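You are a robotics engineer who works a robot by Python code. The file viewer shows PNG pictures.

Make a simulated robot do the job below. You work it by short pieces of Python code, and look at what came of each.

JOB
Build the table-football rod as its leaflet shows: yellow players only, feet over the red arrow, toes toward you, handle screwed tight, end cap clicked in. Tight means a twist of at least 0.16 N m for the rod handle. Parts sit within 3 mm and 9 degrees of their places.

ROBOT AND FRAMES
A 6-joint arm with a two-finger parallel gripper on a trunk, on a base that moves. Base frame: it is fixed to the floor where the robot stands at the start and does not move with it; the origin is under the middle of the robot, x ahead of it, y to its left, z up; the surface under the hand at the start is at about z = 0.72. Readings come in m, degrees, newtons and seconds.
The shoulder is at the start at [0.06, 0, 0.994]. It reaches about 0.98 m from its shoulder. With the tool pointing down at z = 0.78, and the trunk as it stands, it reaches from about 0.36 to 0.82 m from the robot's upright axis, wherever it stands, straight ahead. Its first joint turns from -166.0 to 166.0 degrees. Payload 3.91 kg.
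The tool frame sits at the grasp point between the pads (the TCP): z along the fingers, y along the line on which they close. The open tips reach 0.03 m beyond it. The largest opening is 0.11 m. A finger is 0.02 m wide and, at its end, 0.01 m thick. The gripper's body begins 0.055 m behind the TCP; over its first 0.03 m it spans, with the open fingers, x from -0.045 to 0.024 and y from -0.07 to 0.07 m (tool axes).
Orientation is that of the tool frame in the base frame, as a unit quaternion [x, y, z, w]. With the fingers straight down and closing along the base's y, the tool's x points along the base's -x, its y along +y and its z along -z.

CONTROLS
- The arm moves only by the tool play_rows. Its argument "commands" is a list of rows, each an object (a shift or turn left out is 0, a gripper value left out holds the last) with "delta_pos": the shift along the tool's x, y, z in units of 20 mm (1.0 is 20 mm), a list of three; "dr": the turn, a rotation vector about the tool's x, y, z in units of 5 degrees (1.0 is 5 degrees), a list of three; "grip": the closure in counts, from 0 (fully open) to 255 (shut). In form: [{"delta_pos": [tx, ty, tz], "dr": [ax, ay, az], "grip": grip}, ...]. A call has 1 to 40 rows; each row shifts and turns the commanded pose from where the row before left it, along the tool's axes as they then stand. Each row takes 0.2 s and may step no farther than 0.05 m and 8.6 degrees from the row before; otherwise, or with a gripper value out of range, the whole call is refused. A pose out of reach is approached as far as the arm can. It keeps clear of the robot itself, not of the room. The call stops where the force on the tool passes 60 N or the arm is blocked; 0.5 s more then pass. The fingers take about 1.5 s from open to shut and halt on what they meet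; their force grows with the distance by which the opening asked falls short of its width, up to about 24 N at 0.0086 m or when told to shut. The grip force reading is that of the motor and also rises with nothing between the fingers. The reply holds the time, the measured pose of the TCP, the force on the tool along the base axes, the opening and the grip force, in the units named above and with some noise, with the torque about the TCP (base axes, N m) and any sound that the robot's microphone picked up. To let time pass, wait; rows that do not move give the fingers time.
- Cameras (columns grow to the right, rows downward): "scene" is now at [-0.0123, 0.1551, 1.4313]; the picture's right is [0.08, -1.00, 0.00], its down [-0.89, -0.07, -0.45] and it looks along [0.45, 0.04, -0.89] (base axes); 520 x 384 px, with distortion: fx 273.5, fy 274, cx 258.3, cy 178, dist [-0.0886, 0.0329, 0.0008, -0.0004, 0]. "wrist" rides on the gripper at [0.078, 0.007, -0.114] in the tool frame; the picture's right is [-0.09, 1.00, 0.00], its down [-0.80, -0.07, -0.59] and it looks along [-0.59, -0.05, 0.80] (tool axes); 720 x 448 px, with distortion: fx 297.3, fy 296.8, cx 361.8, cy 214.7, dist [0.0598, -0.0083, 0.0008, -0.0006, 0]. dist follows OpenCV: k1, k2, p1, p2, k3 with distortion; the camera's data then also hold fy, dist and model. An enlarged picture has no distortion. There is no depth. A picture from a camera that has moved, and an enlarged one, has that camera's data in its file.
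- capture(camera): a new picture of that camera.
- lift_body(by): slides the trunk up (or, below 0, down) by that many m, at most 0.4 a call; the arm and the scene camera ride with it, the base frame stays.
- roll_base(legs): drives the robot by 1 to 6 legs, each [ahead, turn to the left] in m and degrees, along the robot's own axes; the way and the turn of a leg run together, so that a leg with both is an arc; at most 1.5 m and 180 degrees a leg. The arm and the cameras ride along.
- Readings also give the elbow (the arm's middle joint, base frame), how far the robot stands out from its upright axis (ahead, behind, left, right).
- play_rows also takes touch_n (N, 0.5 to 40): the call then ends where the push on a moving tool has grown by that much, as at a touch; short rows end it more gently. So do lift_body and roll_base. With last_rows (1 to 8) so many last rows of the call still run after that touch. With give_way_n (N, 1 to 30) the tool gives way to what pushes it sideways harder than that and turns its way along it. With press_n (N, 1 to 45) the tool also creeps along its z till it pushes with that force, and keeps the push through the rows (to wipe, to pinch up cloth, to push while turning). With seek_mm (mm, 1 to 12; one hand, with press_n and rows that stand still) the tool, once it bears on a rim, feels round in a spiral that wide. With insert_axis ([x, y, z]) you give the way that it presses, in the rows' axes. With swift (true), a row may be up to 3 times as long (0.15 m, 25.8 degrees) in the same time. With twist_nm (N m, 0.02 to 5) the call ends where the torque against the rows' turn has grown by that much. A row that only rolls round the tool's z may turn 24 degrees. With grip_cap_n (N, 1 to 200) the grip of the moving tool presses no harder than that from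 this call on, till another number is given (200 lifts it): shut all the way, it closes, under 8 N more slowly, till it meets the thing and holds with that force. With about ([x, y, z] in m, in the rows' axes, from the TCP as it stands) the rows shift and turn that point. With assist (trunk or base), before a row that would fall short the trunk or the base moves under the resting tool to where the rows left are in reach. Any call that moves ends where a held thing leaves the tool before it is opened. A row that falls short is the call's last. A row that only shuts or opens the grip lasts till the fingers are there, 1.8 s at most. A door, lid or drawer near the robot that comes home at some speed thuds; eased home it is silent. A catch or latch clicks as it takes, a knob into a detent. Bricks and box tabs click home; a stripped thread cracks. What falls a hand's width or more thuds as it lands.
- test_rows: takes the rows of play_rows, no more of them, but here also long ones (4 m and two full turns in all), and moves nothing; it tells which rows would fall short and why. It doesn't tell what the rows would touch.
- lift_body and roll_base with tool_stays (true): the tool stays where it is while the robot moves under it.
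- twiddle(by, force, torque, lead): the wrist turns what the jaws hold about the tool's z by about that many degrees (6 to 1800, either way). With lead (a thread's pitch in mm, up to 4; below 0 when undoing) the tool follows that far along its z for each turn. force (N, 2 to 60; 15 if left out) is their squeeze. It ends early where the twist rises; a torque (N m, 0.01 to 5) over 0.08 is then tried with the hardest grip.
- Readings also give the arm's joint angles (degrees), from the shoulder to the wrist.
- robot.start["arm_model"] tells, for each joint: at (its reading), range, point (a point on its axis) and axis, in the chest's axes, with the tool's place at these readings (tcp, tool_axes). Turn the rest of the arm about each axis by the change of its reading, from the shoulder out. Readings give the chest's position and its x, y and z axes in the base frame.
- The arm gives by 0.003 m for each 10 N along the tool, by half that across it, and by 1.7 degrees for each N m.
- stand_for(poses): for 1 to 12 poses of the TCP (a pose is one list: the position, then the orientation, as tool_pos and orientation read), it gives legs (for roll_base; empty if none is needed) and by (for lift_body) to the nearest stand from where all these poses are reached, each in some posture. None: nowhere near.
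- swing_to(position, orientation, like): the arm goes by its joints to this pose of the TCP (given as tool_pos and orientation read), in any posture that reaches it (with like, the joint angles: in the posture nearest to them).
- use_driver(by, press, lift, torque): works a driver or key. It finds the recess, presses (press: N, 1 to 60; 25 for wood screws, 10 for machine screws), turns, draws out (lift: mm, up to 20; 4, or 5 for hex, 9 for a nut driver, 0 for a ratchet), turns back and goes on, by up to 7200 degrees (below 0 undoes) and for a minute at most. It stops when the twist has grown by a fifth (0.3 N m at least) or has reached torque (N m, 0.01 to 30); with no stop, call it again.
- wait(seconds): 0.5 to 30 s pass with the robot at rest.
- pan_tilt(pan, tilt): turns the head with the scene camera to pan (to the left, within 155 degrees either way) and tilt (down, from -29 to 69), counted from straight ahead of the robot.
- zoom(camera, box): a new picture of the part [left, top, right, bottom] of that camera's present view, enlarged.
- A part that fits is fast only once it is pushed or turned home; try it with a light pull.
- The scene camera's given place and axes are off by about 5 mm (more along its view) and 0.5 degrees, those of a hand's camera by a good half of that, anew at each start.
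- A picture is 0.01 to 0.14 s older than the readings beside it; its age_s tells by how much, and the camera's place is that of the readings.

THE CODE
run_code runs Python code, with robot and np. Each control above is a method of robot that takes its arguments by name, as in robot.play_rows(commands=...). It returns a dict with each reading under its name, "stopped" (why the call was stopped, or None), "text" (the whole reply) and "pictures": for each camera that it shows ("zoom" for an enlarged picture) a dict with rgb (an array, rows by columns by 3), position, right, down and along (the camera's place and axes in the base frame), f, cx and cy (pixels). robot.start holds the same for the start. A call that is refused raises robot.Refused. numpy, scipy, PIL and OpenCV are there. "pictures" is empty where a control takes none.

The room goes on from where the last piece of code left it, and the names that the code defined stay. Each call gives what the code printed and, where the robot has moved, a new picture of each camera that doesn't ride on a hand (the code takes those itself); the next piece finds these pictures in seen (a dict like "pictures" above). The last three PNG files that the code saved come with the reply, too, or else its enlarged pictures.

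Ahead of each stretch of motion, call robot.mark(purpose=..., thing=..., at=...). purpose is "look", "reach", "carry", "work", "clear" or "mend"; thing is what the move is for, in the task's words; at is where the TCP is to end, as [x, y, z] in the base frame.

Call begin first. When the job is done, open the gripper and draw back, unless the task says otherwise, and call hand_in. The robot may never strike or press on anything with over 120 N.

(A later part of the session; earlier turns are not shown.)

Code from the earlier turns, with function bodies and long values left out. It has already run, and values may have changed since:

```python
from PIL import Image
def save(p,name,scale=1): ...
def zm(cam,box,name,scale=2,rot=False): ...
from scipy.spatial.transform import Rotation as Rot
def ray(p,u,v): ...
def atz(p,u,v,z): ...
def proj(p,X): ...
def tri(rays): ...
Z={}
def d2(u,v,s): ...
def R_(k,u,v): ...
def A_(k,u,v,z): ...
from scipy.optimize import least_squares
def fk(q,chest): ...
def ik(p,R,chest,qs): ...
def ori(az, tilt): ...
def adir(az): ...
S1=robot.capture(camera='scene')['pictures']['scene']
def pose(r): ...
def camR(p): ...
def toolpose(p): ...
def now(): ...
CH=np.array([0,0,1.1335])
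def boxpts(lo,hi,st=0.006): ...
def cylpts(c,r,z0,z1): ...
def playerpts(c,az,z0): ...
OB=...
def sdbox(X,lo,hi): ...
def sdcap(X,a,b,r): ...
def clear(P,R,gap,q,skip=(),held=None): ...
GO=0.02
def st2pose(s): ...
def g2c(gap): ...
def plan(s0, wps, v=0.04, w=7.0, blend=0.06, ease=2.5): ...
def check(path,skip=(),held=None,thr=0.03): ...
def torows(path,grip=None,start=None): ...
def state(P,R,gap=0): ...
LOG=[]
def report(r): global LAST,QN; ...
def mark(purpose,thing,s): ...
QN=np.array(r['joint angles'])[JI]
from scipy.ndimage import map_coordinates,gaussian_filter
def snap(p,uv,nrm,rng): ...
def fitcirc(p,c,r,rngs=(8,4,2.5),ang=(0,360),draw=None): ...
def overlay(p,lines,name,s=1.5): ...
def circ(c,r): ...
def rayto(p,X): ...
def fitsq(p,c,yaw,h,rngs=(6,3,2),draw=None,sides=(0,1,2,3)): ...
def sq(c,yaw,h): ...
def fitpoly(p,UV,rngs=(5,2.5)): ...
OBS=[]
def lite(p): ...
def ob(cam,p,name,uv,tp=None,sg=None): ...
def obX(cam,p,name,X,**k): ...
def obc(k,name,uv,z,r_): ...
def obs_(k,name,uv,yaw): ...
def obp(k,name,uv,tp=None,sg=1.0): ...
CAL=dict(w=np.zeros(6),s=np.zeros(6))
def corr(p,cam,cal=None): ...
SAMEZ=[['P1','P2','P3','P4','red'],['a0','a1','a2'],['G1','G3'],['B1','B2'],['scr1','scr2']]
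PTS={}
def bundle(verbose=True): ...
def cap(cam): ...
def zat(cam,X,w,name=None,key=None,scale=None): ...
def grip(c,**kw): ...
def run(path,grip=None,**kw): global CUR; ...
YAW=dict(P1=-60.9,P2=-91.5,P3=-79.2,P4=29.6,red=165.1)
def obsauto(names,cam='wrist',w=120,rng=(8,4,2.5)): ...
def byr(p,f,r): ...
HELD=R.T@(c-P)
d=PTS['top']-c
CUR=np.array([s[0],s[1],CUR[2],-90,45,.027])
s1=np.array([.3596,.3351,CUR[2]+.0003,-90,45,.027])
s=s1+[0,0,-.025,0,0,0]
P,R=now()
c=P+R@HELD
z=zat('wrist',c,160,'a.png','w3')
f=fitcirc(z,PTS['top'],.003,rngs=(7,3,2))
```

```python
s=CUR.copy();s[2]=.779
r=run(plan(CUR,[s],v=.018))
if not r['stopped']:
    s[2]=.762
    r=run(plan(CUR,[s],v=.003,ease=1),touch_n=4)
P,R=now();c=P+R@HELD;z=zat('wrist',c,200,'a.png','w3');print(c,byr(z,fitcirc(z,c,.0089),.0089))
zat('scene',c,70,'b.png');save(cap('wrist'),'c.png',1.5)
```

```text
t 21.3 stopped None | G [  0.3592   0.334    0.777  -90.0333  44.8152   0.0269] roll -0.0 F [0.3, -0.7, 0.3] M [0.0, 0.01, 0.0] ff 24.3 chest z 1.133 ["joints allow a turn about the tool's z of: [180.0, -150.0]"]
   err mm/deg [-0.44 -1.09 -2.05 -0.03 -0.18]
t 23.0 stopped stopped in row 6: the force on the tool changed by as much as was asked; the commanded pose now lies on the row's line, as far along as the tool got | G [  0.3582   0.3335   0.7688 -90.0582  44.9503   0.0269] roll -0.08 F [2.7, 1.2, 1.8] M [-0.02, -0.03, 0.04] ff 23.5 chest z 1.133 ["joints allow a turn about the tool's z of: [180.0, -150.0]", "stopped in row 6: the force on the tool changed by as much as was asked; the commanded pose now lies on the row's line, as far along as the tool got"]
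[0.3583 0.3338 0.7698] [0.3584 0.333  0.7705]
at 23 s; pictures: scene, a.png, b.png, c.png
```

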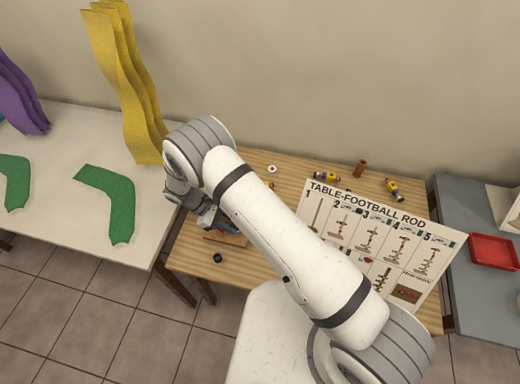

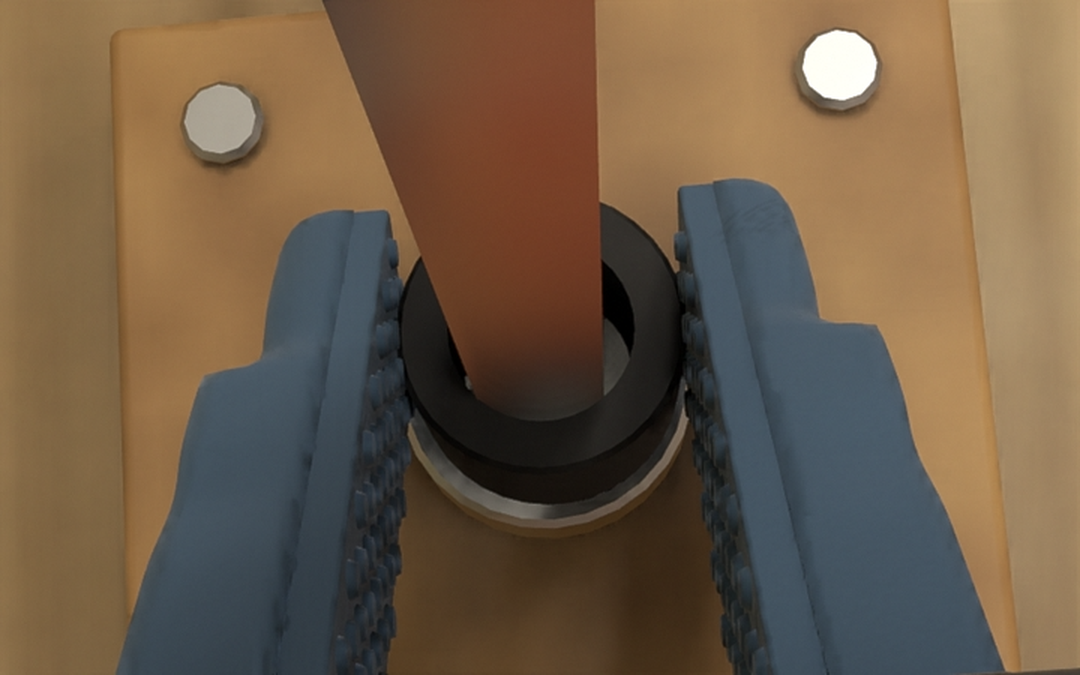

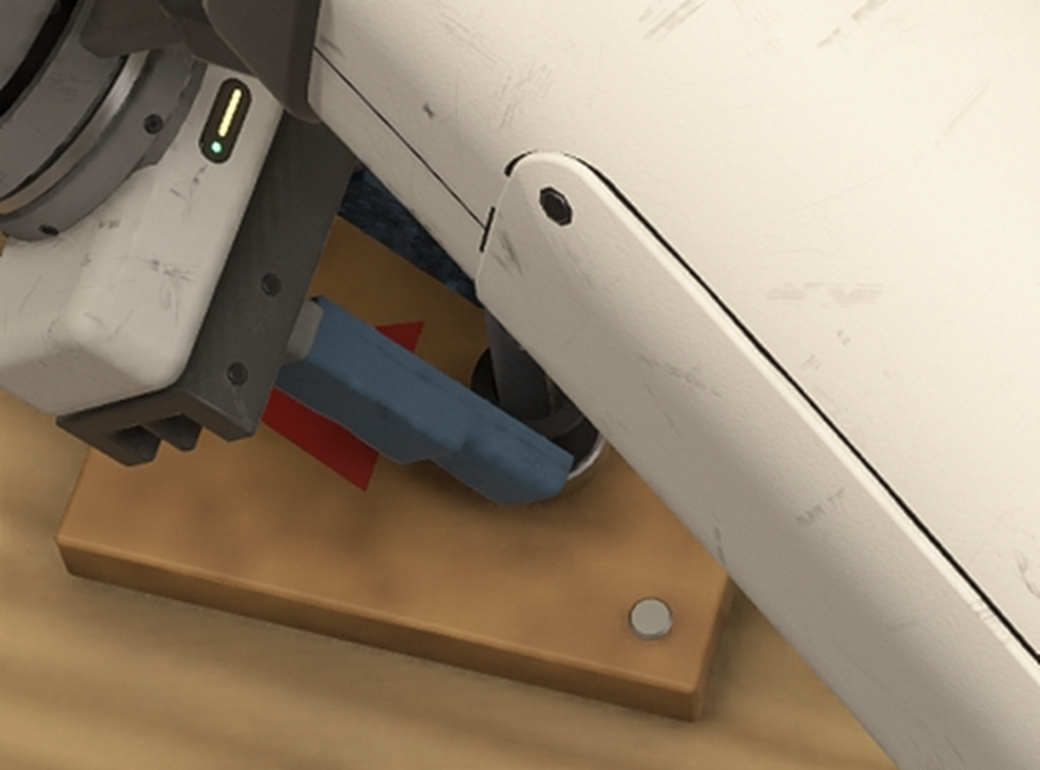

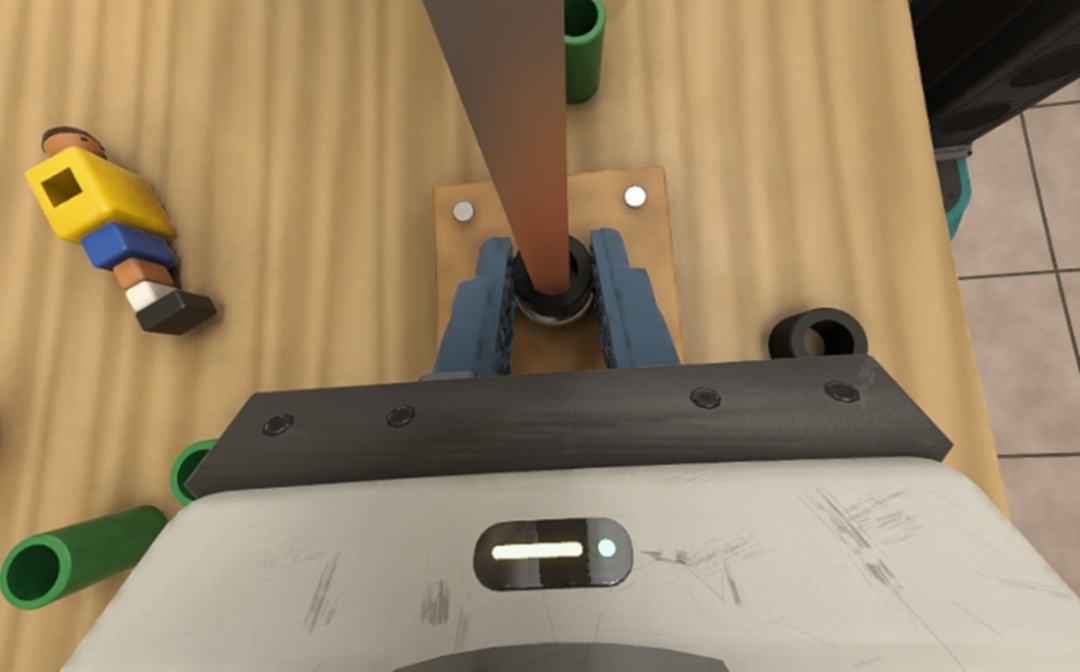

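```python
obp('w3','scr2',(220.5,119),sg=.7);obp('w3','scr1',(840,64),sg=.7)
obsauto(['P1','G3'],rng=(14,6,2.5),w=140)
def bundle(verbose=True):
    key=lambda n:'T'+n[2:] if n[0]=='T' else n
    names=sorted({key(o[2]) for o in OBS});ix={n:12+3*i for i,n in enumerate(names)};n0=12+3*len(names)
    pk=lambda o:(o[0],)+tuple(np.round(o[1]['position'],4))
    poses=list(dict.fromkeys(pk(o) for o in OBS));px={k:n0+6*i for i,k in enumerate(poses)}
    x0=np.zeros(n0+6*len(poses));x0[:6]=CAL['w'];x0[6:12]=CAL['s'];pre=[]
    for o in OBS:
        cam,p,n,uv,sg,tp=o;Rc=camR(p);d=Rc.T@ray(p,*uv)[1];pre.append((Rc,d[:2]/d[2],px[pk(o)]))
    for n in names: x0[ix[n]:ix[n]+3]=PTS[n]
    def res(x):
        E={'w':(x[:3],Rot.from_rotvec(x[3:6]).as_matrix()),'s':(x[6:9],Rot.from_rotvec(x[9:12]).as_matrix())};out=[]
        for (cam,p,n,uv,sg,tp),(Rc,xy,j) in zip(OBS,pre):
            X=x[ix[key(n)]:ix[key(n)]+3];lin=1e-4
            if n[0]=='T': X=tp[0]+tp[1]@(X*[1,1 if n[1]=='+' else -1,1])
            D=X-p['position']
            if n[0]=='T' and cam=='s': lin=8e-4
            if not(n[0]=='T' and cam=='w'): D=D-x[j:j+3];w=x[j+3:j+6];D=D-np.array([w[1]*D[2]-w[2]*D[1],w[2]*D[0]-w[0]*D[2],w[0]*D[1]-w[1]*D[0]])
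            c=E[cam][1].T@(Rc.T@D-E[cam][0])
            s=np.hypot(sg/p['f'],lin/c[2]);out+=list((c[:2]/c[2]-xy)/s)
        out+=list(x[:3]/.002)+list(x[3:6]/.004)+list(x[6:9]/.005)+list(x[9:12]/.008)
        for g in SAMEZ:
            zs=np.array([x[ix[n]+2] for n in g if n in ix]);out+=list((zs-zs.mean())/.0002)
        out+=list((x[12:n0]-x0[12:n0])/1.)+list((x[n0:].reshape(-1,6)/[5e-4,5e-4,5e-4,7e-4,7e-4,7e-4]).ravel())
        return np.array(out)
    s=least_squares(res,x0,x_scale=1e-3,max_nfev=6)
    sd=np.sqrt(np.diag(np.linalg.inv(s.jac.T@s.jac)))
    CAL['w']=s.x[:6];CAL['s']=s.x[6:12]
    for n in names: PTS[n]=s.x[ix[n]:ix[n]+3]
    print('wrist',s.x[:3]*1e3,np.degrees(s.x[3:6]),'+-',sd[:3]*1e3,np.degrees(sd[3:6]));print('scene',s.x[6:9]*1e3,np.degrees(s.x[9:12]))
    rr=s.fun[:2*len(OBS)].reshape(-1,2);print('rms',np.sqrt((rr**2).mean()),'bad',[(i,o[0],o[2],r_.round(1)) for i,(o,r_) in enumerate(zip(OBS,rr)) if np.abs(r_).max()>2.5])
    if verbose:
        for n in names: print(n,PTS[n],(sd[ix[n]:ix[n]+3]*1e3).round(2))
        for k in poses: print(k[0],np.array(k[1:]),(s.x[px[k]:px[k]+3]*1e3).round(2),np.degrees(s.x[px[k]+3:px[k]+6]).round(2))
bundle()
CUR=np.array([.3596,.3351,CUR[2],-90,45,.027])
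OB['stack']=cylpts((.3595,.334),.015,.74,.77)
sP=np.r_[PTS['P1'][:2]-.002*adir(-60.9)[:2],.742,-60.9,45,.05]
s0=CUR.copy();s0[5]=.05
path=plan(s0,[[.362,.385,.80,-90,45,.05],[.46,.37,.83,-75,45,.05],sP+[0,0,.075,0,0,0],sP+[0,0,.04,0,0,0]],v=.03,blend=[.03,.05,.03])
check(path)
```

```text
P1 [ 1.0518 -1.502   0.    ] [-60.76102, 0.00643, 0.0]
G3 [-0.7905  1.2397  0.    ] [0.00891, 0.0]
wrist [-2.7871 -0.0136 -1.3771] [-0.2506  0.0141 -0.0123] +- [0.138  0.567  0.9619] [0.0597 0.053  0.067 ]
scene [ 0.9009  1.1696 -1.167 ] [-0.2012  0.1917 -0.0615]
rms 0.23567634190372846 bad []
B1 [0.256  0.3627 0.741 ] [0.72 0.58 1.15]
B2 [0.4113 0.2268 0.741 ] [0.43 0.32 1.12]
G1 [0.3432 0.2287 0.7591] [0.39 0.33 1.05]
G3 [0.5421 0.423  0.759 ] [0.72 0.6  1.09]
P1 [0.5538 0.28   0.7531] [0.59 0.43 1.07]
P2 [0.6585 0.0416 0.7531] [0.8  0.47 1.1 ]
P3 [ 0.551  -0.1703  0.7531] [0.84 0.62 1.1 ]
P4 [ 0.6705 -0.189   0.7531] [1.01 0.67 1.1 ]
Tsi [ 0.0235  0.0252 -0.0637] [1.14 0.34 1.  ]
Tso [ 0.0235  0.0459 -0.0637] [1.02 0.46 0.92]
Tstep [0.0102 0.0411 0.0011] [0.93 0.33 1.01]
Ttip [0.0102 0.0275 0.0302] [0.88 0.22 1.04]
a0 [0.3588 0.4257 0.7412] [0.47 0.6  1.12]
a1 [0.381  0.3684 0.7412] [0.45 0.51 1.12]
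a2 [0.3367 0.3683 0.7412] [0.44 0.5  1.11]
handle [ 0.7073 -0.0603  0.8009] [0.98 0.56 1.15]
red [ 0.5496 -0.0164  0.7531] [0.7  0.43 1.09]
scr1 [0.3232 0.2975 0.7429] [0.38 0.4  1.07]
scr2 [0.3949 0.2978 0.743 ] [0.41 0.38 1.08]
top [0.3591 0.3335 1.062 ] [0.39 0.49 0.99]
washer [0.6462 0.27   0.7348] [0.76 0.49 1.21]
s [-0.0123  0.1551  1.4313] [ 0.14 -0.05  0.18] [ 0.   -0.01  0.01]
w [ 0.3538 -0.0128  1.2921] [-0.15  0.11  0.07] [0.   0.   0.01]
w [0.4484 0.2503 0.9384] [-0.15 -0.2  -0.12] [-0.  0.  0.]
s [-0.0034  0.1682  1.5823] [-0.17 -0.05 -0.15] [-0.01  0.03 -0.01]
s [-0.0031  0.1683  1.5823] [ 0.01 -0.06 -0.07] [-0.01 -0.01 -0.  ]
w [0.4475 0.2469 0.8881] [-0.23 -0.25  0.05] [-0.    0.    0.01]
s [-0.0033  0.1682  1.5823] [0.02 0.14 0.03] [ 0.01 -0.    0.01]
w [0.3515 0.3734 1.2384] [ 0.38  0.18 -0.15] [ 0.   -0.02 -0.01]
w [0.3516 0.3728 0.9184] [0.25 0.56 0.22] [ 0.02 -0.01  0.  ]
12 rows; q range [-60.  64.  77. -53.  58. -33.] [-45.  68.  86. -22.  75. -14.] max step [2.4 2.3 3.7 4.5 3.3 3.6]
    rod (0.006, 'fore', [0.553, 0.282, 0.782])
    block (0.02, 'fing', [0.36, 0.344, 0.774])
    P1 (0.018, 'fing', [0.553, 0.282, 0.782])
    stack (0.01, 'fing', [0.36, 0.344, 0.774])
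at 23 s; pictures: 127_zoom.png, 129_zoom.png
```

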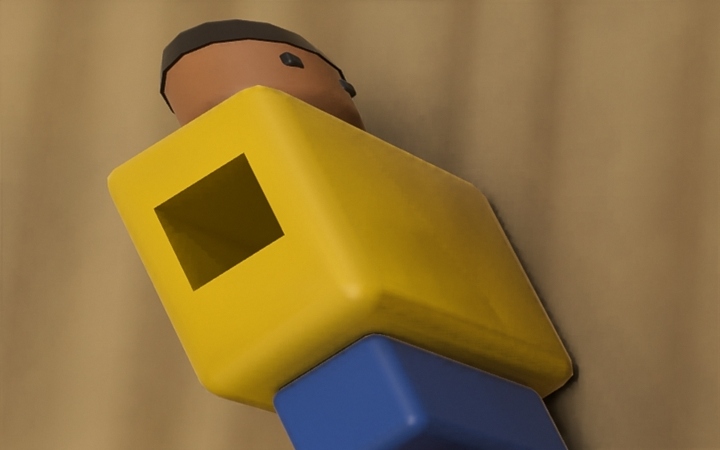

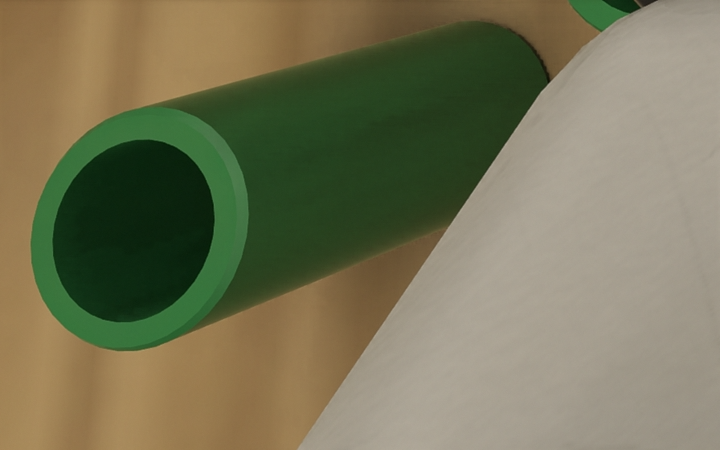

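```python
def rings(q,rs):
    pts=fk(q,CH)[2];a=pts[3]-pts[4];a/=np.linalg.norm(a);u=np.cross(a,[0,0,1]);u/=np.linalg.norm(u);v=np.cross(a,u);t=np.linspace(0,6.29,40)[:,None]
    return [pts[4]+d*a+r*(np.cos(t)*u+np.sin(t)*v) for d,r in rs]+[[p] for p in pts[2:]]
q1=np.array([2.9,-0.8,120.5,0,60.3,-2.9])
overlay(corr(S1,'s'),rings(q1,[(0,.04),(.05,.04),(.1,.04),(.15,.04)]),'a.png',3)
Image.open('a.png').crop((1060,0,1560,400)).resize((1000,800)).save('a.png')
z=zat('scene',fk(QN,CH)[2][3],170)
overlay(z,rings(QN,[(0,.04),(.08,.04),(.16,.04),(.24,.04)]),'b.png',2)
def foredist(q):
    pts=fk(q,CH)[2];a=pts[3]-pts[4];a/=np.linalg.norm(a);D=PTS['top']-pts[4];u=np.cross(a,[0,0,1]);u/=np.linalg.norm(u)
    return np.array([D@a,D@u,D@np.cross(a,u),np.linalg.norm(D-(D@a)*a)])
for az,tl in [(-60.9,45),(-60.9,42),(-60.9,40),(-60.9,36),(-66,42),(-70,45)]:
    s=sP.copy();s[3:5]=az,tl;s[2]=.745;q,e=ik(*st2pose(s),CH,QN);print(az,tl,q.round(0),foredist(q))
for dz in (-.05,.05):
    CH[2]+=dz;q,e=ik(*st2pose(sP),CH,QN);print(dz,foredist(q));CH[2]-=dz
print('now',foredist(QN))
```

```text
-60.9 45 [-45.  72.  81. -54.  57. -31.] [0.2055 0.0215 0.0585 0.0623]
-60.9 42 [-45.  71.  82. -53.  54. -32.] [0.1973 0.0277 0.0606 0.0666]
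-60.9 40 [-44.  70.  83. -52.  52. -33.] [0.1921 0.0321 0.0619 0.0697]
-60.9 36 [-43.  69.  85. -50.  48. -35.] [0.1823 0.0412 0.0644 0.0764]
-66 42 [-44.  72.  79. -48.  57. -32.] [0.2055 0.0308 0.0649 0.0719]
-70 45 [-45.  74.  75. -46.  62. -31.] [0.2211 0.028  0.0651 0.0709]
-0.05 [0.2101 0.0215 0.0499 0.0543]
0.05 [0.2068 0.0215 0.062  0.0656]
now [ 0.179  -0.083   0.0667  0.1065]
at 23 s; pictures: a.png, b.png
```

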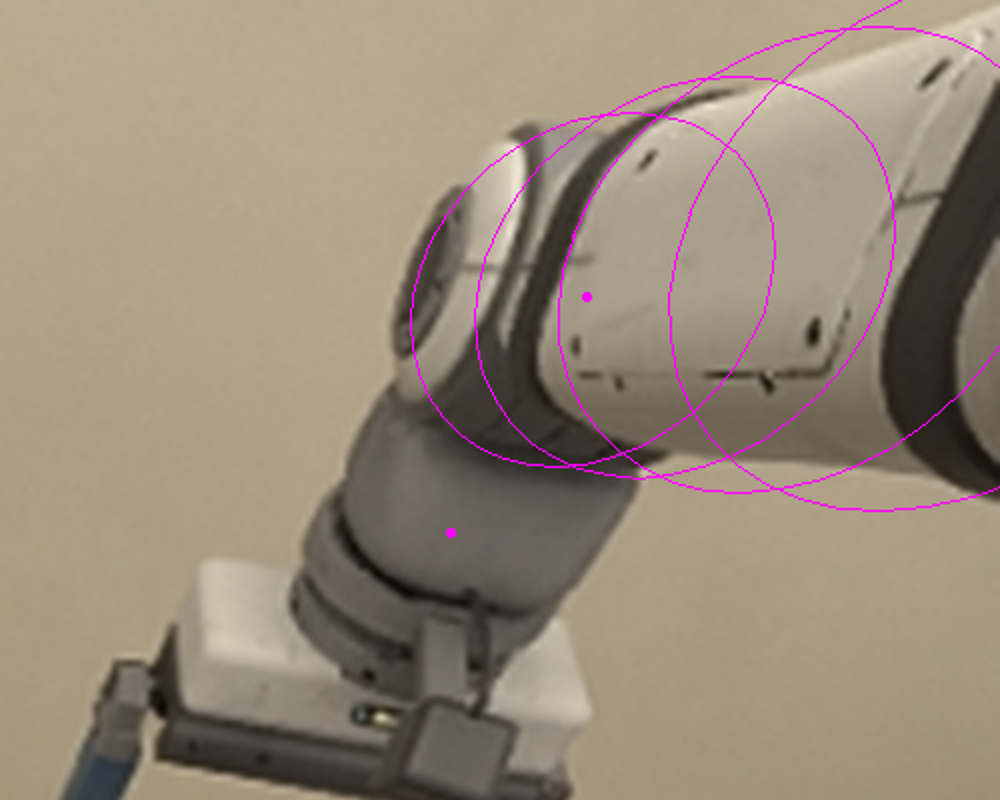

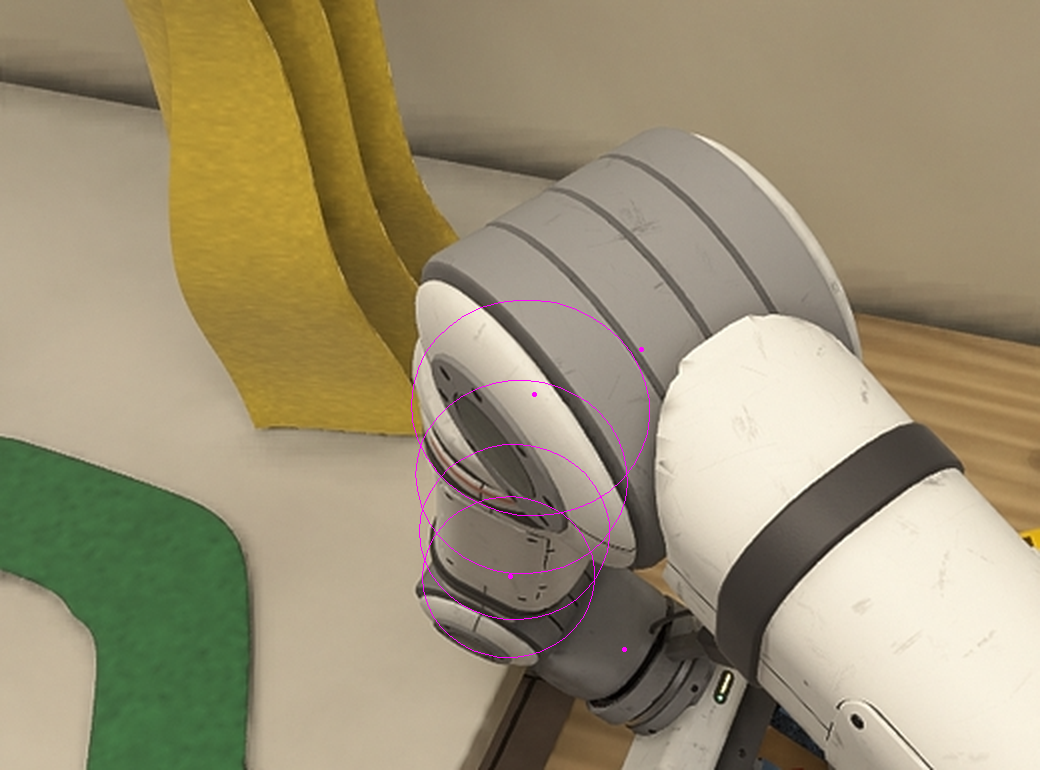

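```python
def clear(P,R,gap,q,skip=(),held=None):
    pts=fk(q,CH)[2];out={}
    for n,X in OB.items():
        if n in skip: continue
        T=(X-P)@R;Ta=T.copy();Ta[:,1]=np.abs(Ta[:,1])
        ds=dict(fing=np.minimum(sdbox(Ta,[-.01,gap/2,0],[.01,gap/2+.01,.03]),sdbox(Ta,[-.012,gap/2,-.055],[.012,gap/2+.016,.005])),body=sdbox(T,[-.045,-.07,-.085],[.024,.07,-.055]),body2=sdbox(T,[-.045,-.062,-.125],[.03,.062,-.085]),
          cam=np.linalg.norm(T-[.086,.005,-.125],axis=1)-.025,wrist=sdcap(T,np.array([0,0,-.15]),np.array([0,0,-.205]),.05),fore=sdcap(X,pts[4],pts[3],.042),elb=sdcap(X,pts[3],pts[2],.055),up=sdcap(X,pts[1],pts[2],.07))
        if held is not None: ds['held']=held(X,P,R)
        k=min(ds,key=lambda k:ds[k].min());out[n]=(float(ds[k].min()),k)
        if n in('rod','stack'):
            for k in('fing','held'): ds.pop(k,None)
            k=min(ds,key=lambda k:ds[k].min());out[n+'/arm']=(float(ds[k].min()),k)
    return out
sP=np.r_[PTS['P1'][:2]-.002*adir(-60.8)[:2],.745,-60.8,44,.05]
s0=CUR.copy();s0[5]=.05
path=plan(s0,[[.362,.385,.80,-90,45,.05],[.46,.37,.84,-75,45,.05],sP+[0,0,.08,0,0,0],sP+[0,0,.04,0,0,0]],v=.03,blend=[.03,.05,.03])
check(np.vstack([path,sP]))
mark('clear','black bumper',path[3]);grip(g2c(.05))
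mark('reach','yellow player 1',sP);r=run(path)
def findP(n,w=170,name='a.png'):
    z=zat('wrist',PTS[n],w,None,'wp');f=fitsq(z,PTS[n],YAW[n],.0063,rngs=(10,5,2.5),draw=name);print(n,f,(f[0]-PTS[n])*1e3);obX('w',z,n,f[0]);return f
f=findP('P1');save(cap('wrist'),'b.png',1.5)
```

```text
14 rows; q range [-60.  63.  78. -54.  56. -34.] [-45.  72.  87. -22.  76. -14.] max step [2.4 5.  3.6 4.  3.4 3.3]
    rod (0.014, 'fore', [0.553, 0.282, 0.745])
    rod/arm (0.014, 'fore', [0.553, 0.282, 0.745])
    block (0.02, 'fing', [0.36, 0.343, 0.774])
    G3 (0.029, 'body', [0.553, 0.282, 0.745])
    P1 (0.009, 'fing', [0.553, 0.282, 0.745])
    stack (0.01, 'fing', [0.36, 0.343, 0.774])
t 23.7 stopped None | G [  0.3573   0.3328   0.7692 -89.9517  44.8555   0.0496] roll 0.05 F [-0.4, -0.5, 0.5] M [0.0, -0.02, -0.01] ff 0.1 chest z 1.1331 ['mean force: [1.09, 0.34, 0.17]', "joints allow a turn about the tool's z of: [180.0, -150.0]"]
t 26.7 stopped None | G [  0.5539   0.2787   0.7859 -60.9729  43.8908   0.0496] roll 0.35 F [-0.1, -0.3, 0.5] M [0.02, 0.02, 0.01] ff 0.0 chest z 1.1331 ["joints allow a turn about the tool's z of: [200.0, -140.0]"]
   err mm/deg [ 1.06 -3.06  0.9  -0.17 -0.11]
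P1 (array([0.5546, 0.2792, 0.7531]), np.float64(-60.5437523334961), np.float64(0.006295975469467612), 1.6171609432375812e-05) [ 0.7953 -0.8352  0.    ]
at 27 s; pictures: scene, a.png, b.png
```

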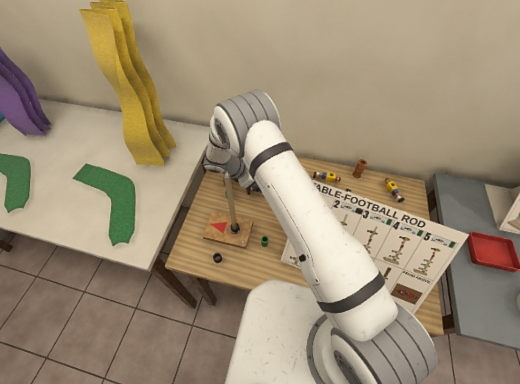

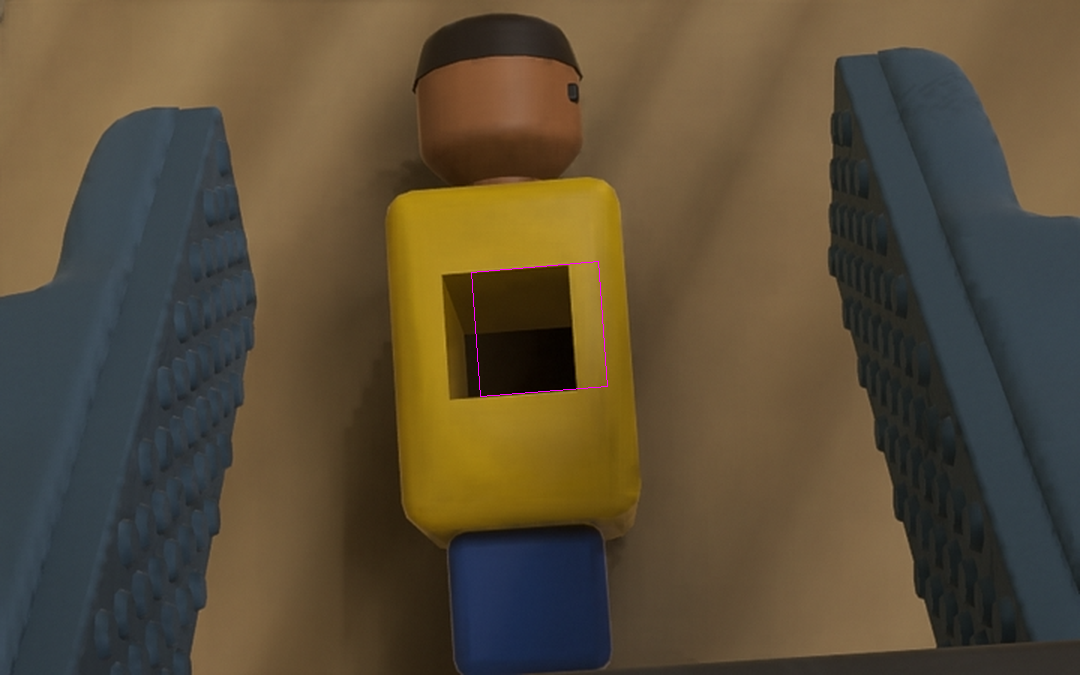

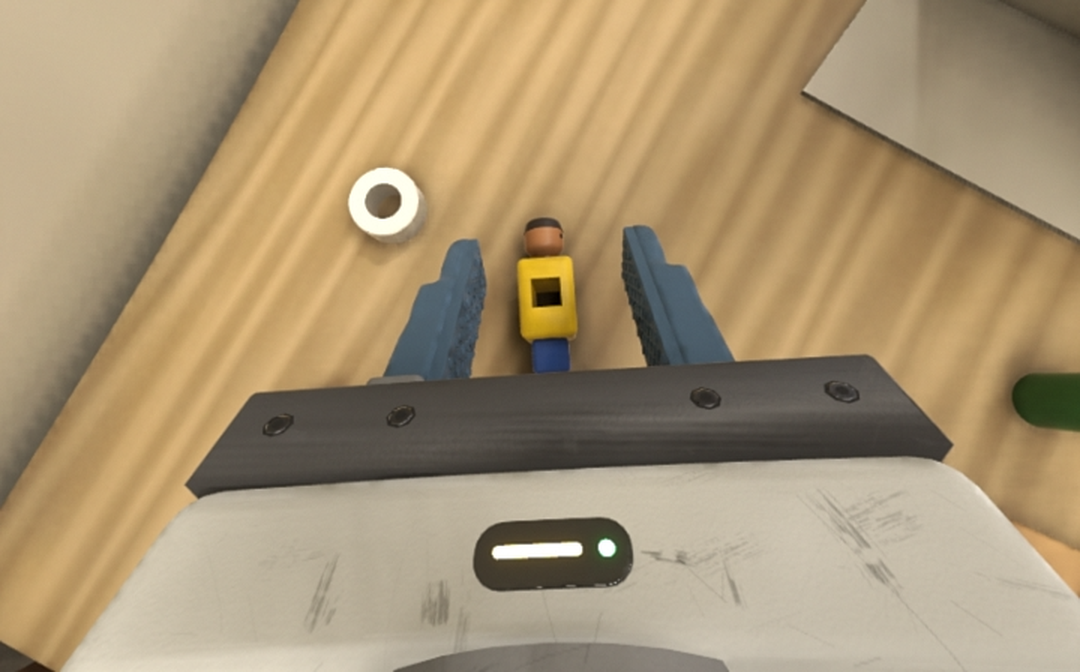

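```python
OBS.pop()
print(LAST['text']);a,b=LOG[-1];print((np.array(a)-b)*1e3);a,b=LOG[-2];print((np.array(a)-b)*1e3)
print(state(*now()))
def coarse(p,L,N,rng=.006,st=.0004):
    # slide an outline (points L, in-plane normals N) over the picture, best edge strength
    img=gaussian_filter(p['rgb'].astype(float),(1.2,1.2,0));best=(-1,None)
    def smp(X):
        uv=proj(p,X);return np.stack([map_coordinates(img[...,c],[uv[:,1],uv[:,0]],order=1,mode='nearest') for c in range(3)],-1)
    for dx in np.arange(-rng,rng+1e-9,st):
        for dy in np.arange(-rng,rng+1e-9,st):
            d=np.array([dx,dy,0]);sc=np.sqrt(np.linalg.norm(smp(L+d+.0004*N)-smp(L+d-.0004*N),axis=1)).mean()
            if sc>best[0]: best=(sc,d)
    return best[1]
def findsq(p,c,yaw,h=.0063,draw=None,**k):
    L=np.vstack([c+h*adir(yaw+90*i)+np.linspace(-.8,.8,10)[:,None]*h*adir(yaw+90*i+90) for i in range(4)]);N=np.repeat([adir(yaw+90*i) for i in range(4)],10,0)
    return fitsq(p,c+coarse(p,L,N,**k),yaw,h,rngs=(5,3,2),draw=draw)
def findc(p,c,r,ang=(0,360),draw=None,**k):
    N=np.array([adir(a) for a in np.linspace(*ang,40,endpoint=False)])
    return fitcirc(p,c+coarse(p,c+r*N,N,**k),r,rngs=(5,3,2),ang=ang,draw=draw)
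z=zat('wrist',PTS['P1'],170);f=findsq(z,PTS['P1'],YAW['P1'],draw='a.png');print(f,(f[0]-PTS['P1'])*1e3,z['age_s'])
z=zat('wrist',PTS['washer'],170);g=findc(z,PTS['washer'],.0089,draw='b.png');print(g,(g[0]-PTS['washer'])*1e3)
print(fk(QN,np.array(LAST['chest position']))[0],now()[0],state(*fk(QN,CH)[:2]))
z=zat('scene',PTS['top'],70);overlay(z,[circ(PTS['top'],.003)],'c.png',2)
```

```text
time_s: 26.7
tool_pos: [0.5463, 0.2927, 0.7997]
orientation: [0.801, -0.469, 0.321, 0.191]
contact_force: [-0.1, -0.3, 0.5]
moment: [0.02, 0.02, 0.01]
finger_gap: 0.0496
finger_force: 0.0
joint angles: [-44.9, 66.7, 0.0, 85.2, -52.7, 57.0, -33.0]
elbow: [0.3303, 0.2708, 1.2533]
joints allow a turn about the tool's z of: [200.0, -140.0]
trunk travel left (down, up): [-0.558, 0.052]
robot x, y, heading: [-0.0048, 0.0043, -0.1]
stands out: [0.591, 0.26, 0.474, 0.263]
chest position: [0.0008, 0.0, 1.1331]
chest axes: [[1.0, 0.0, -0.0002], [0.0, 1.0, -0.0002], [0.0002, 0.0002, 1.0]]
head pan, tilt: [14.0, 54.0]
[-0.9544  1.808  -0.6179]
[ 2.1228  0.8809 -1.4506]
[  0.5539   0.2787   0.7859 -60.9729  43.8908   0.    ]
(array([0.5573, 0.2807, 0.7531]), np.float64(-60.783983215352286), np.float64(0.006303453332520835), 1.516440748651135e-06) [3.4792 0.6719 0.    ] 0.105
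(array([0.6498, 0.2706, 0.7348]), np.float64(0.008884454672658346), 1.1509872653286263e-06) [3.5449 0.5959 0.    ]
[0.5473 0.2917 0.8007] [0.5473 0.2909 0.8003] [  0.5532   0.2796   0.7867 -60.9008  43.9571   0.    ]
at 27 s; pictures: a.png, b.png, c.png
```

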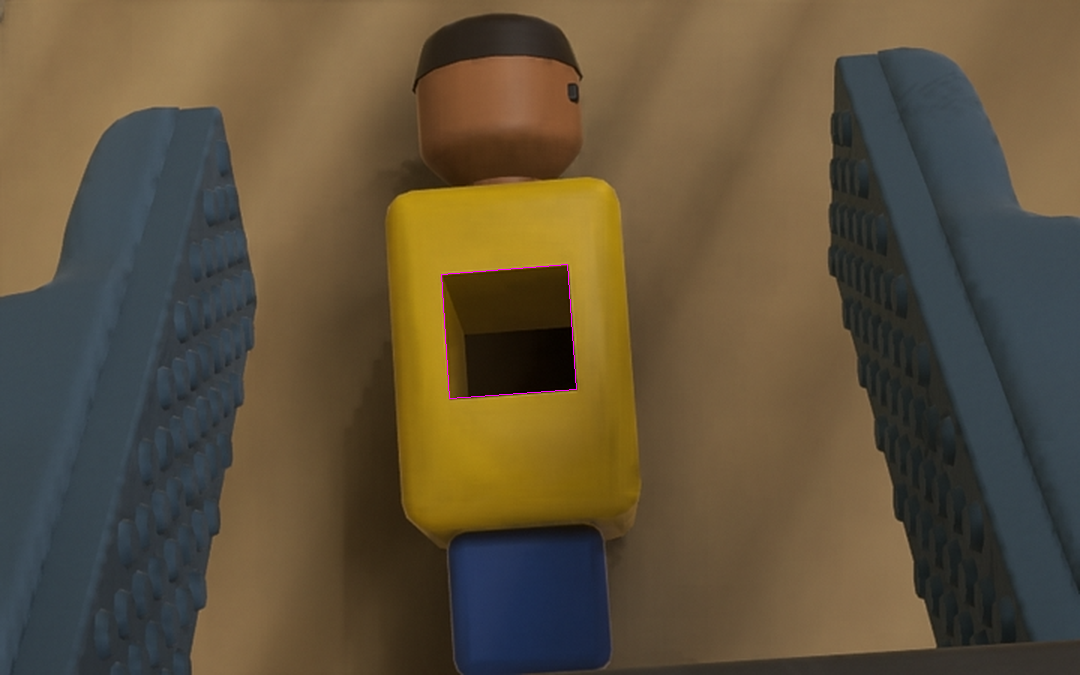

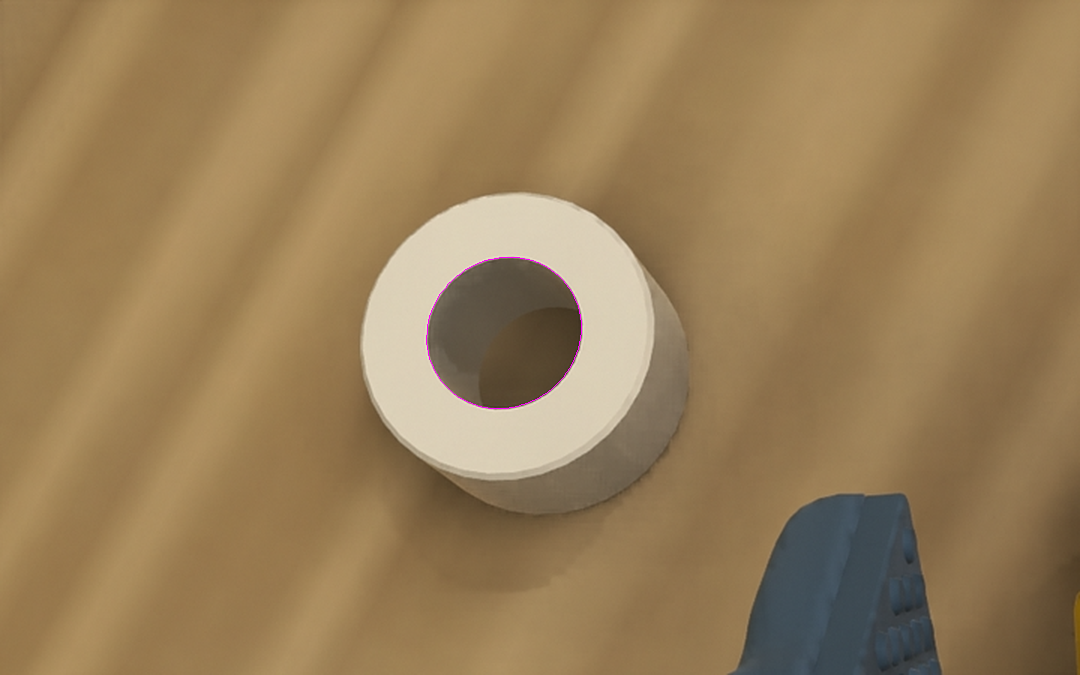

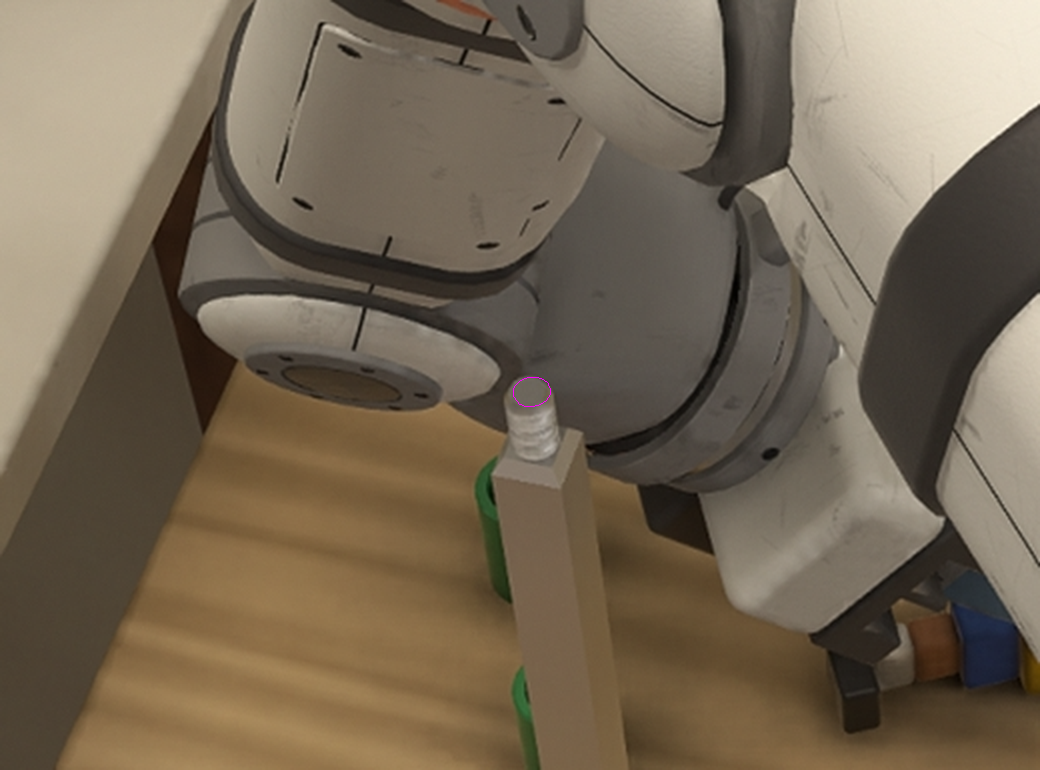

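```python
def rebase(shift):
    # re-label the commanded position as the present picture frame minus shift
    g=state(*now());CUR[:2]=g[:2]-np.array(shift)[:2]
rebase(f[0]-PTS['P1']);print(CUR)
mark('reach','yellow player 1',sP)
r=run(plan(CUR,[sP+[0,0,.02,0,0,0],sP],v=.012,blend=.01,ease=2),touch_n=8)
z=zat('wrist',PTS['P1'],170);f=findsq(z,PTS['P1'],YAW['P1']);P,R=now();print(f,R.T@(f[0]-P))
if not r['stopped']:
    r=grip(255)
    z=zat('wrist',PTS['P1'],170);f=findsq(z,PTS['P1'],YAW['P1'],draw='a.png');P,R=now();HELD=R.T@(byr(z,f,.0063)-P);print(f,HELD)
```

```text
[  0.5504   0.2781   0.785  -60.8     44.       0.05  ]
t 28.7 stopped None | G [  0.5548   0.2834   0.7443 -61.0035  43.8513   0.0496] roll 0.4 F [-0.4, -0.7, 0.2] M [0.01, -0.03, 0.03] ff 0.1 chest z 1.1331 ["joints allow a turn about the tool's z of: [200.0, -140.0]"]
   err mm/deg [ 1.97  1.66 -0.73 -0.2  -0.15]
(array([0.5556, 0.28  , 0.7531]), np.float64(-60.72778241319456), np.float64(0.006276679757586593), 1.7642208273846091e-06) [0.0085 0.0011 0.016 ]
t 29.7 stopped None | G [  0.555    0.2844   0.7449 -60.9191  43.9636   0.0237] roll 0.13 F [0.1, -0.3, -0.3] M [-0.02, -0.01, -0.02] ff 24.1 chest z 1.1331 ['mean force: [-0.08, -0.29, -0.28]', "joints allow a turn about the tool's z of: [200.0, -140.0]"]
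(array([0.557 , 0.2812, 0.7531]), np.float64(-60.54489262459033), np.float64(0.006310606453423083), 7.654785547186495e-07) [ 0.0085 -0.0001  0.0165]
at 30 s; pictures: scene, a.png
```

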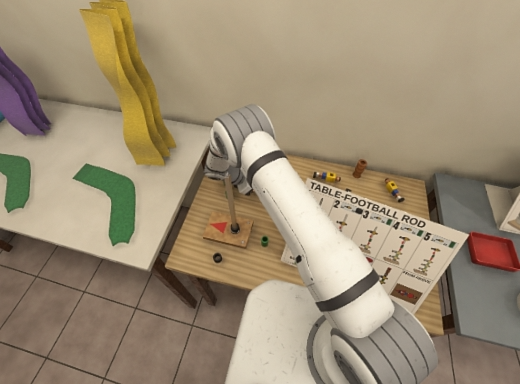

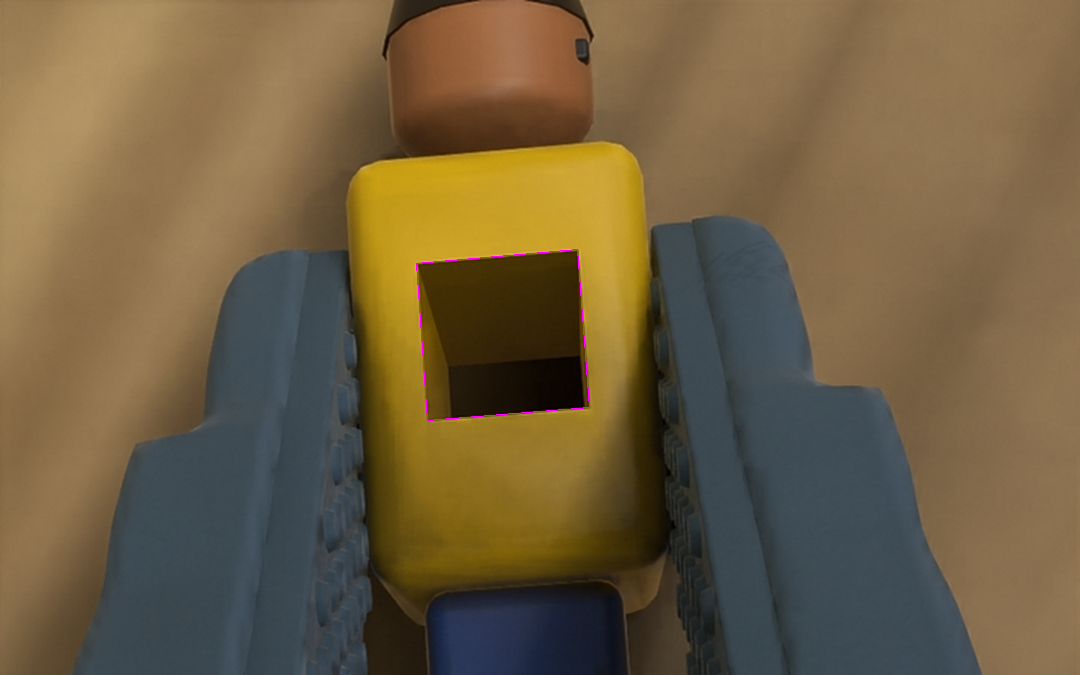

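```python
def heldP(X,P,R):
    c=P+R@HELD;st=state(P,R);Rz=Rot.from_euler('z',st[3]+HFLIP,degrees=True).as_matrix()
    return sdbox((X-c)@Rz,[-.068,-.016,-.032],[.04,.012,0])
HFLIP=0
def locate(names,w=110,quiet=False):
    rows=[];b=[]
    for n in names:
        z=zat('wrist',PTS[n],w)
        f=findsq(z,PTS[n],YAW[n],st=.0008) if n in YAW else findc(z,PTS[n],.0089,st=.0008)
        d=rayto(z,f[0])[1];M=np.eye(3)-np.outer(d,d);rows.append(M);b.append(M@(f[0]-PTS[n]))
        if not quiet: print('  ',n,(f[0]-PTS[n])*1e3,round(f[-2],5),round(f[-1],6))
    rows.append(np.array([[0,0,.1]]));b.append([0])
    return np.linalg.lstsq(np.vstack(rows),np.concatenate(b),rcond=None)[0]
def overrod(ztop,az,tilt,xy=None):
    # state that puts the held part's top centre on the rod's axis at height ztop
    R=ori(az,tilt);xy=PTS['top'][:2] if xy is None else xy
    return np.r_[np.r_[xy,ztop]-R@(HELD-[0,0,GO]),az,tilt,CUR[5]]
OB.pop('P1')
s=overrod(1.062+.032+.009,-90.05,44)
path=plan(CUR,[[.553,.285,.93,-62,44,.024],[.48,.32,1.135,-78,44,.024],s+[0,0,.035,0,0,0],s],blend=[.1,.07,.025])
check(path,held=heldP)
mark('carry','yellow player 1',s);r=run(path)
sh=locate(['washer','P2','red']);P,R=now();c=P+R@HELD-sh;print('shift',sh*1e3,'hole',c,'to rod',(PTS['top']-c)*1e3)
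z=zat('wrist',P+R@HELD,150);f=findsq(z,P+R@HELD,-90,rng=.002,draw='a.png');print(f,R.T@(byr(z,f,.0063)-P))
z=zat('scene',c-[0,0,.015],55);g=findsq(z,c,-90,rng=.004);print(g);overlay(z,[sq(g[0],g[1],g[2]),circ(PTS['top'],.003)],'b.png',2)
```

```text
16 rows; q range [-59.  32.  83. -53.  56. -44.] [-45.  70.  92. -21.  97. -25.] max step [2.5 4.5 2.5 3.8 5.2 5.5]
    rod (0.011, 'held', [0.359, 0.337, 1.095])
    rod/arm (0.018, 'fore', [0.553, 0.282, 0.758])
t 33.4 stopped None | G [  0.3616   0.341    1.0949 -90.1886  43.8445   0.0238] roll 0.11 F [0.3, 0.0, -0.4] M [0.01, -0.02, 0.02] ff 24.0 chest z 1.1331 ["joints allow a turn about the tool's z of: [190.0, -140.0]"]
   err mm/deg [ 2.63  3.9   0.34 -0.14 -0.16]
   washer [0.1522 2.7864 0.    ] 0.00886 1e-06
   P2 [-0.9265  3.6734  0.    ] 0.00629 1e-06
   red [-0.808   3.9556  0.    ] 0.00626 1e-06
shift [ 0.1052  2.7217 -1.2361] hole [0.3616 0.3346 1.1046] to rod [ -2.5337  -1.1541 -42.5764]
(array([0.3617, 0.3374, 1.1033]), np.float64(-89.87452774645337), np.float64(0.006307842859391371), 1.1103615943823877e-06) [ 0.0085 -0.0001  0.0163]
(array([0.3596, 0.3362, 1.1046]), np.float64(-89.79292288042495), np.float64(0.006300464747556054), 5.670933367191416e-06)
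at 33 s; pictures: scene, a.png, b.png
```

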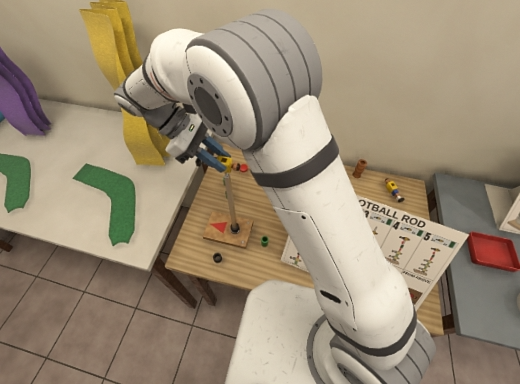

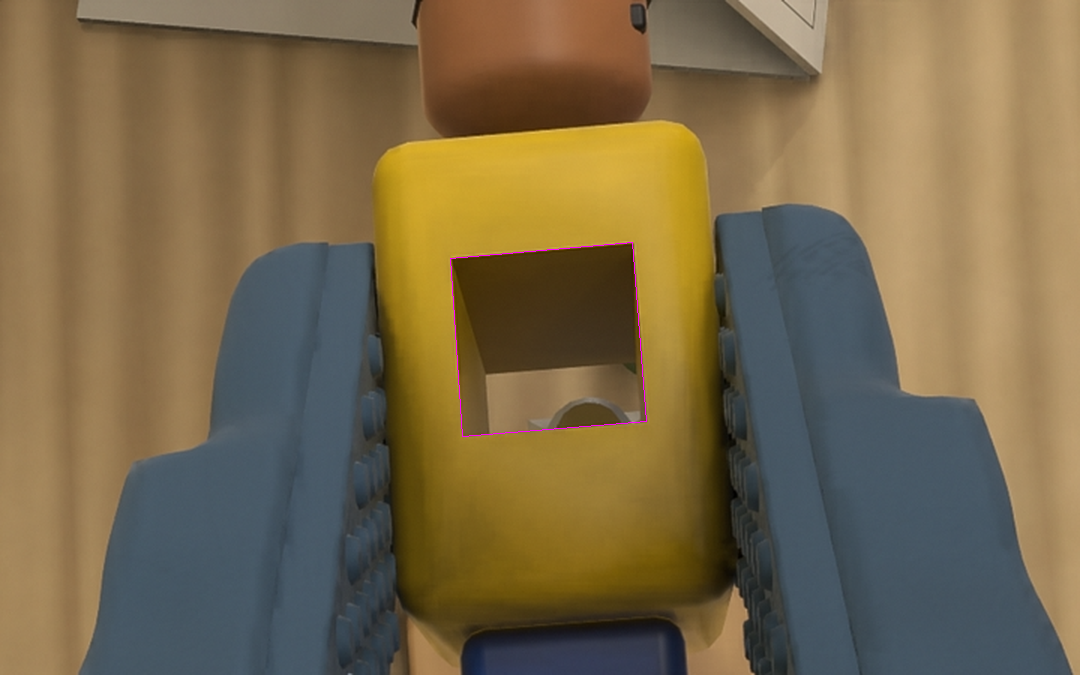

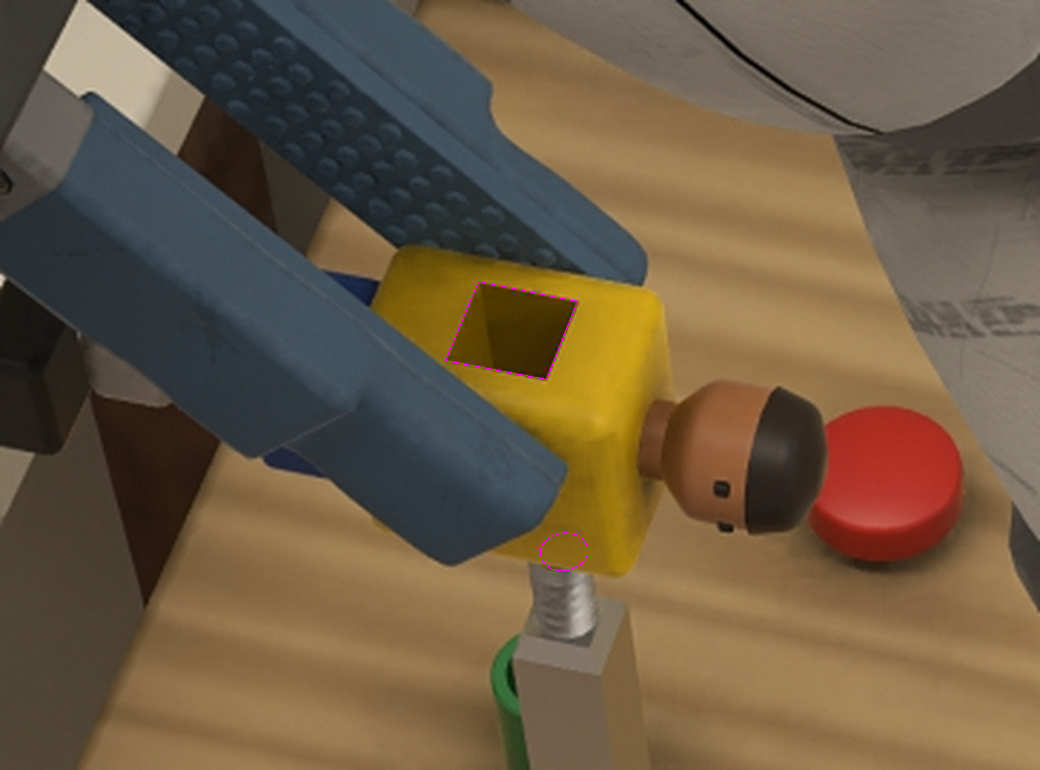

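```python
P,R=now();z=zat('wrist',P+R@HELD,150,None,'wt');f=findsq(z,P+R@HELD,-90,rng=.002);hole=byr(z,f,.0063)
t0=A_('wt',591,440,1.062);print(t0)
g=fitcirc(z,t0,.003,rngs=(2.5,2),ang=(205,335));print(g)
g2=fitcirc(z,t0-[0,0,.0015],.004,rngs=(2.5,2),ang=(215,325));print(g2)
print('off',(g[0]-hole)*1e3)
overlay(z,[circ(g[0],.003),sq(g[0]-[0,0,.0175],0.2,.006),sq(hole-[0,0,.032],f[1],.0063)],'a.png',3)
Image.open('a.png').crop((800,400,1500,1000)).save('a.png')
```

```text
[0.3595 0.3353 1.062 ]
(array([0.3596, 0.3348, 1.062 ]), np.float64(0.0029430712790833842), 1.330942597614908e-05)
(array([0.3596, 0.3362, 1.0605]), np.float64(0.004665813849480507), 4.925268929579195e-05)
off [ -2.0255  -2.6735 -41.4927]
at 33 s; pictures: a.png
```

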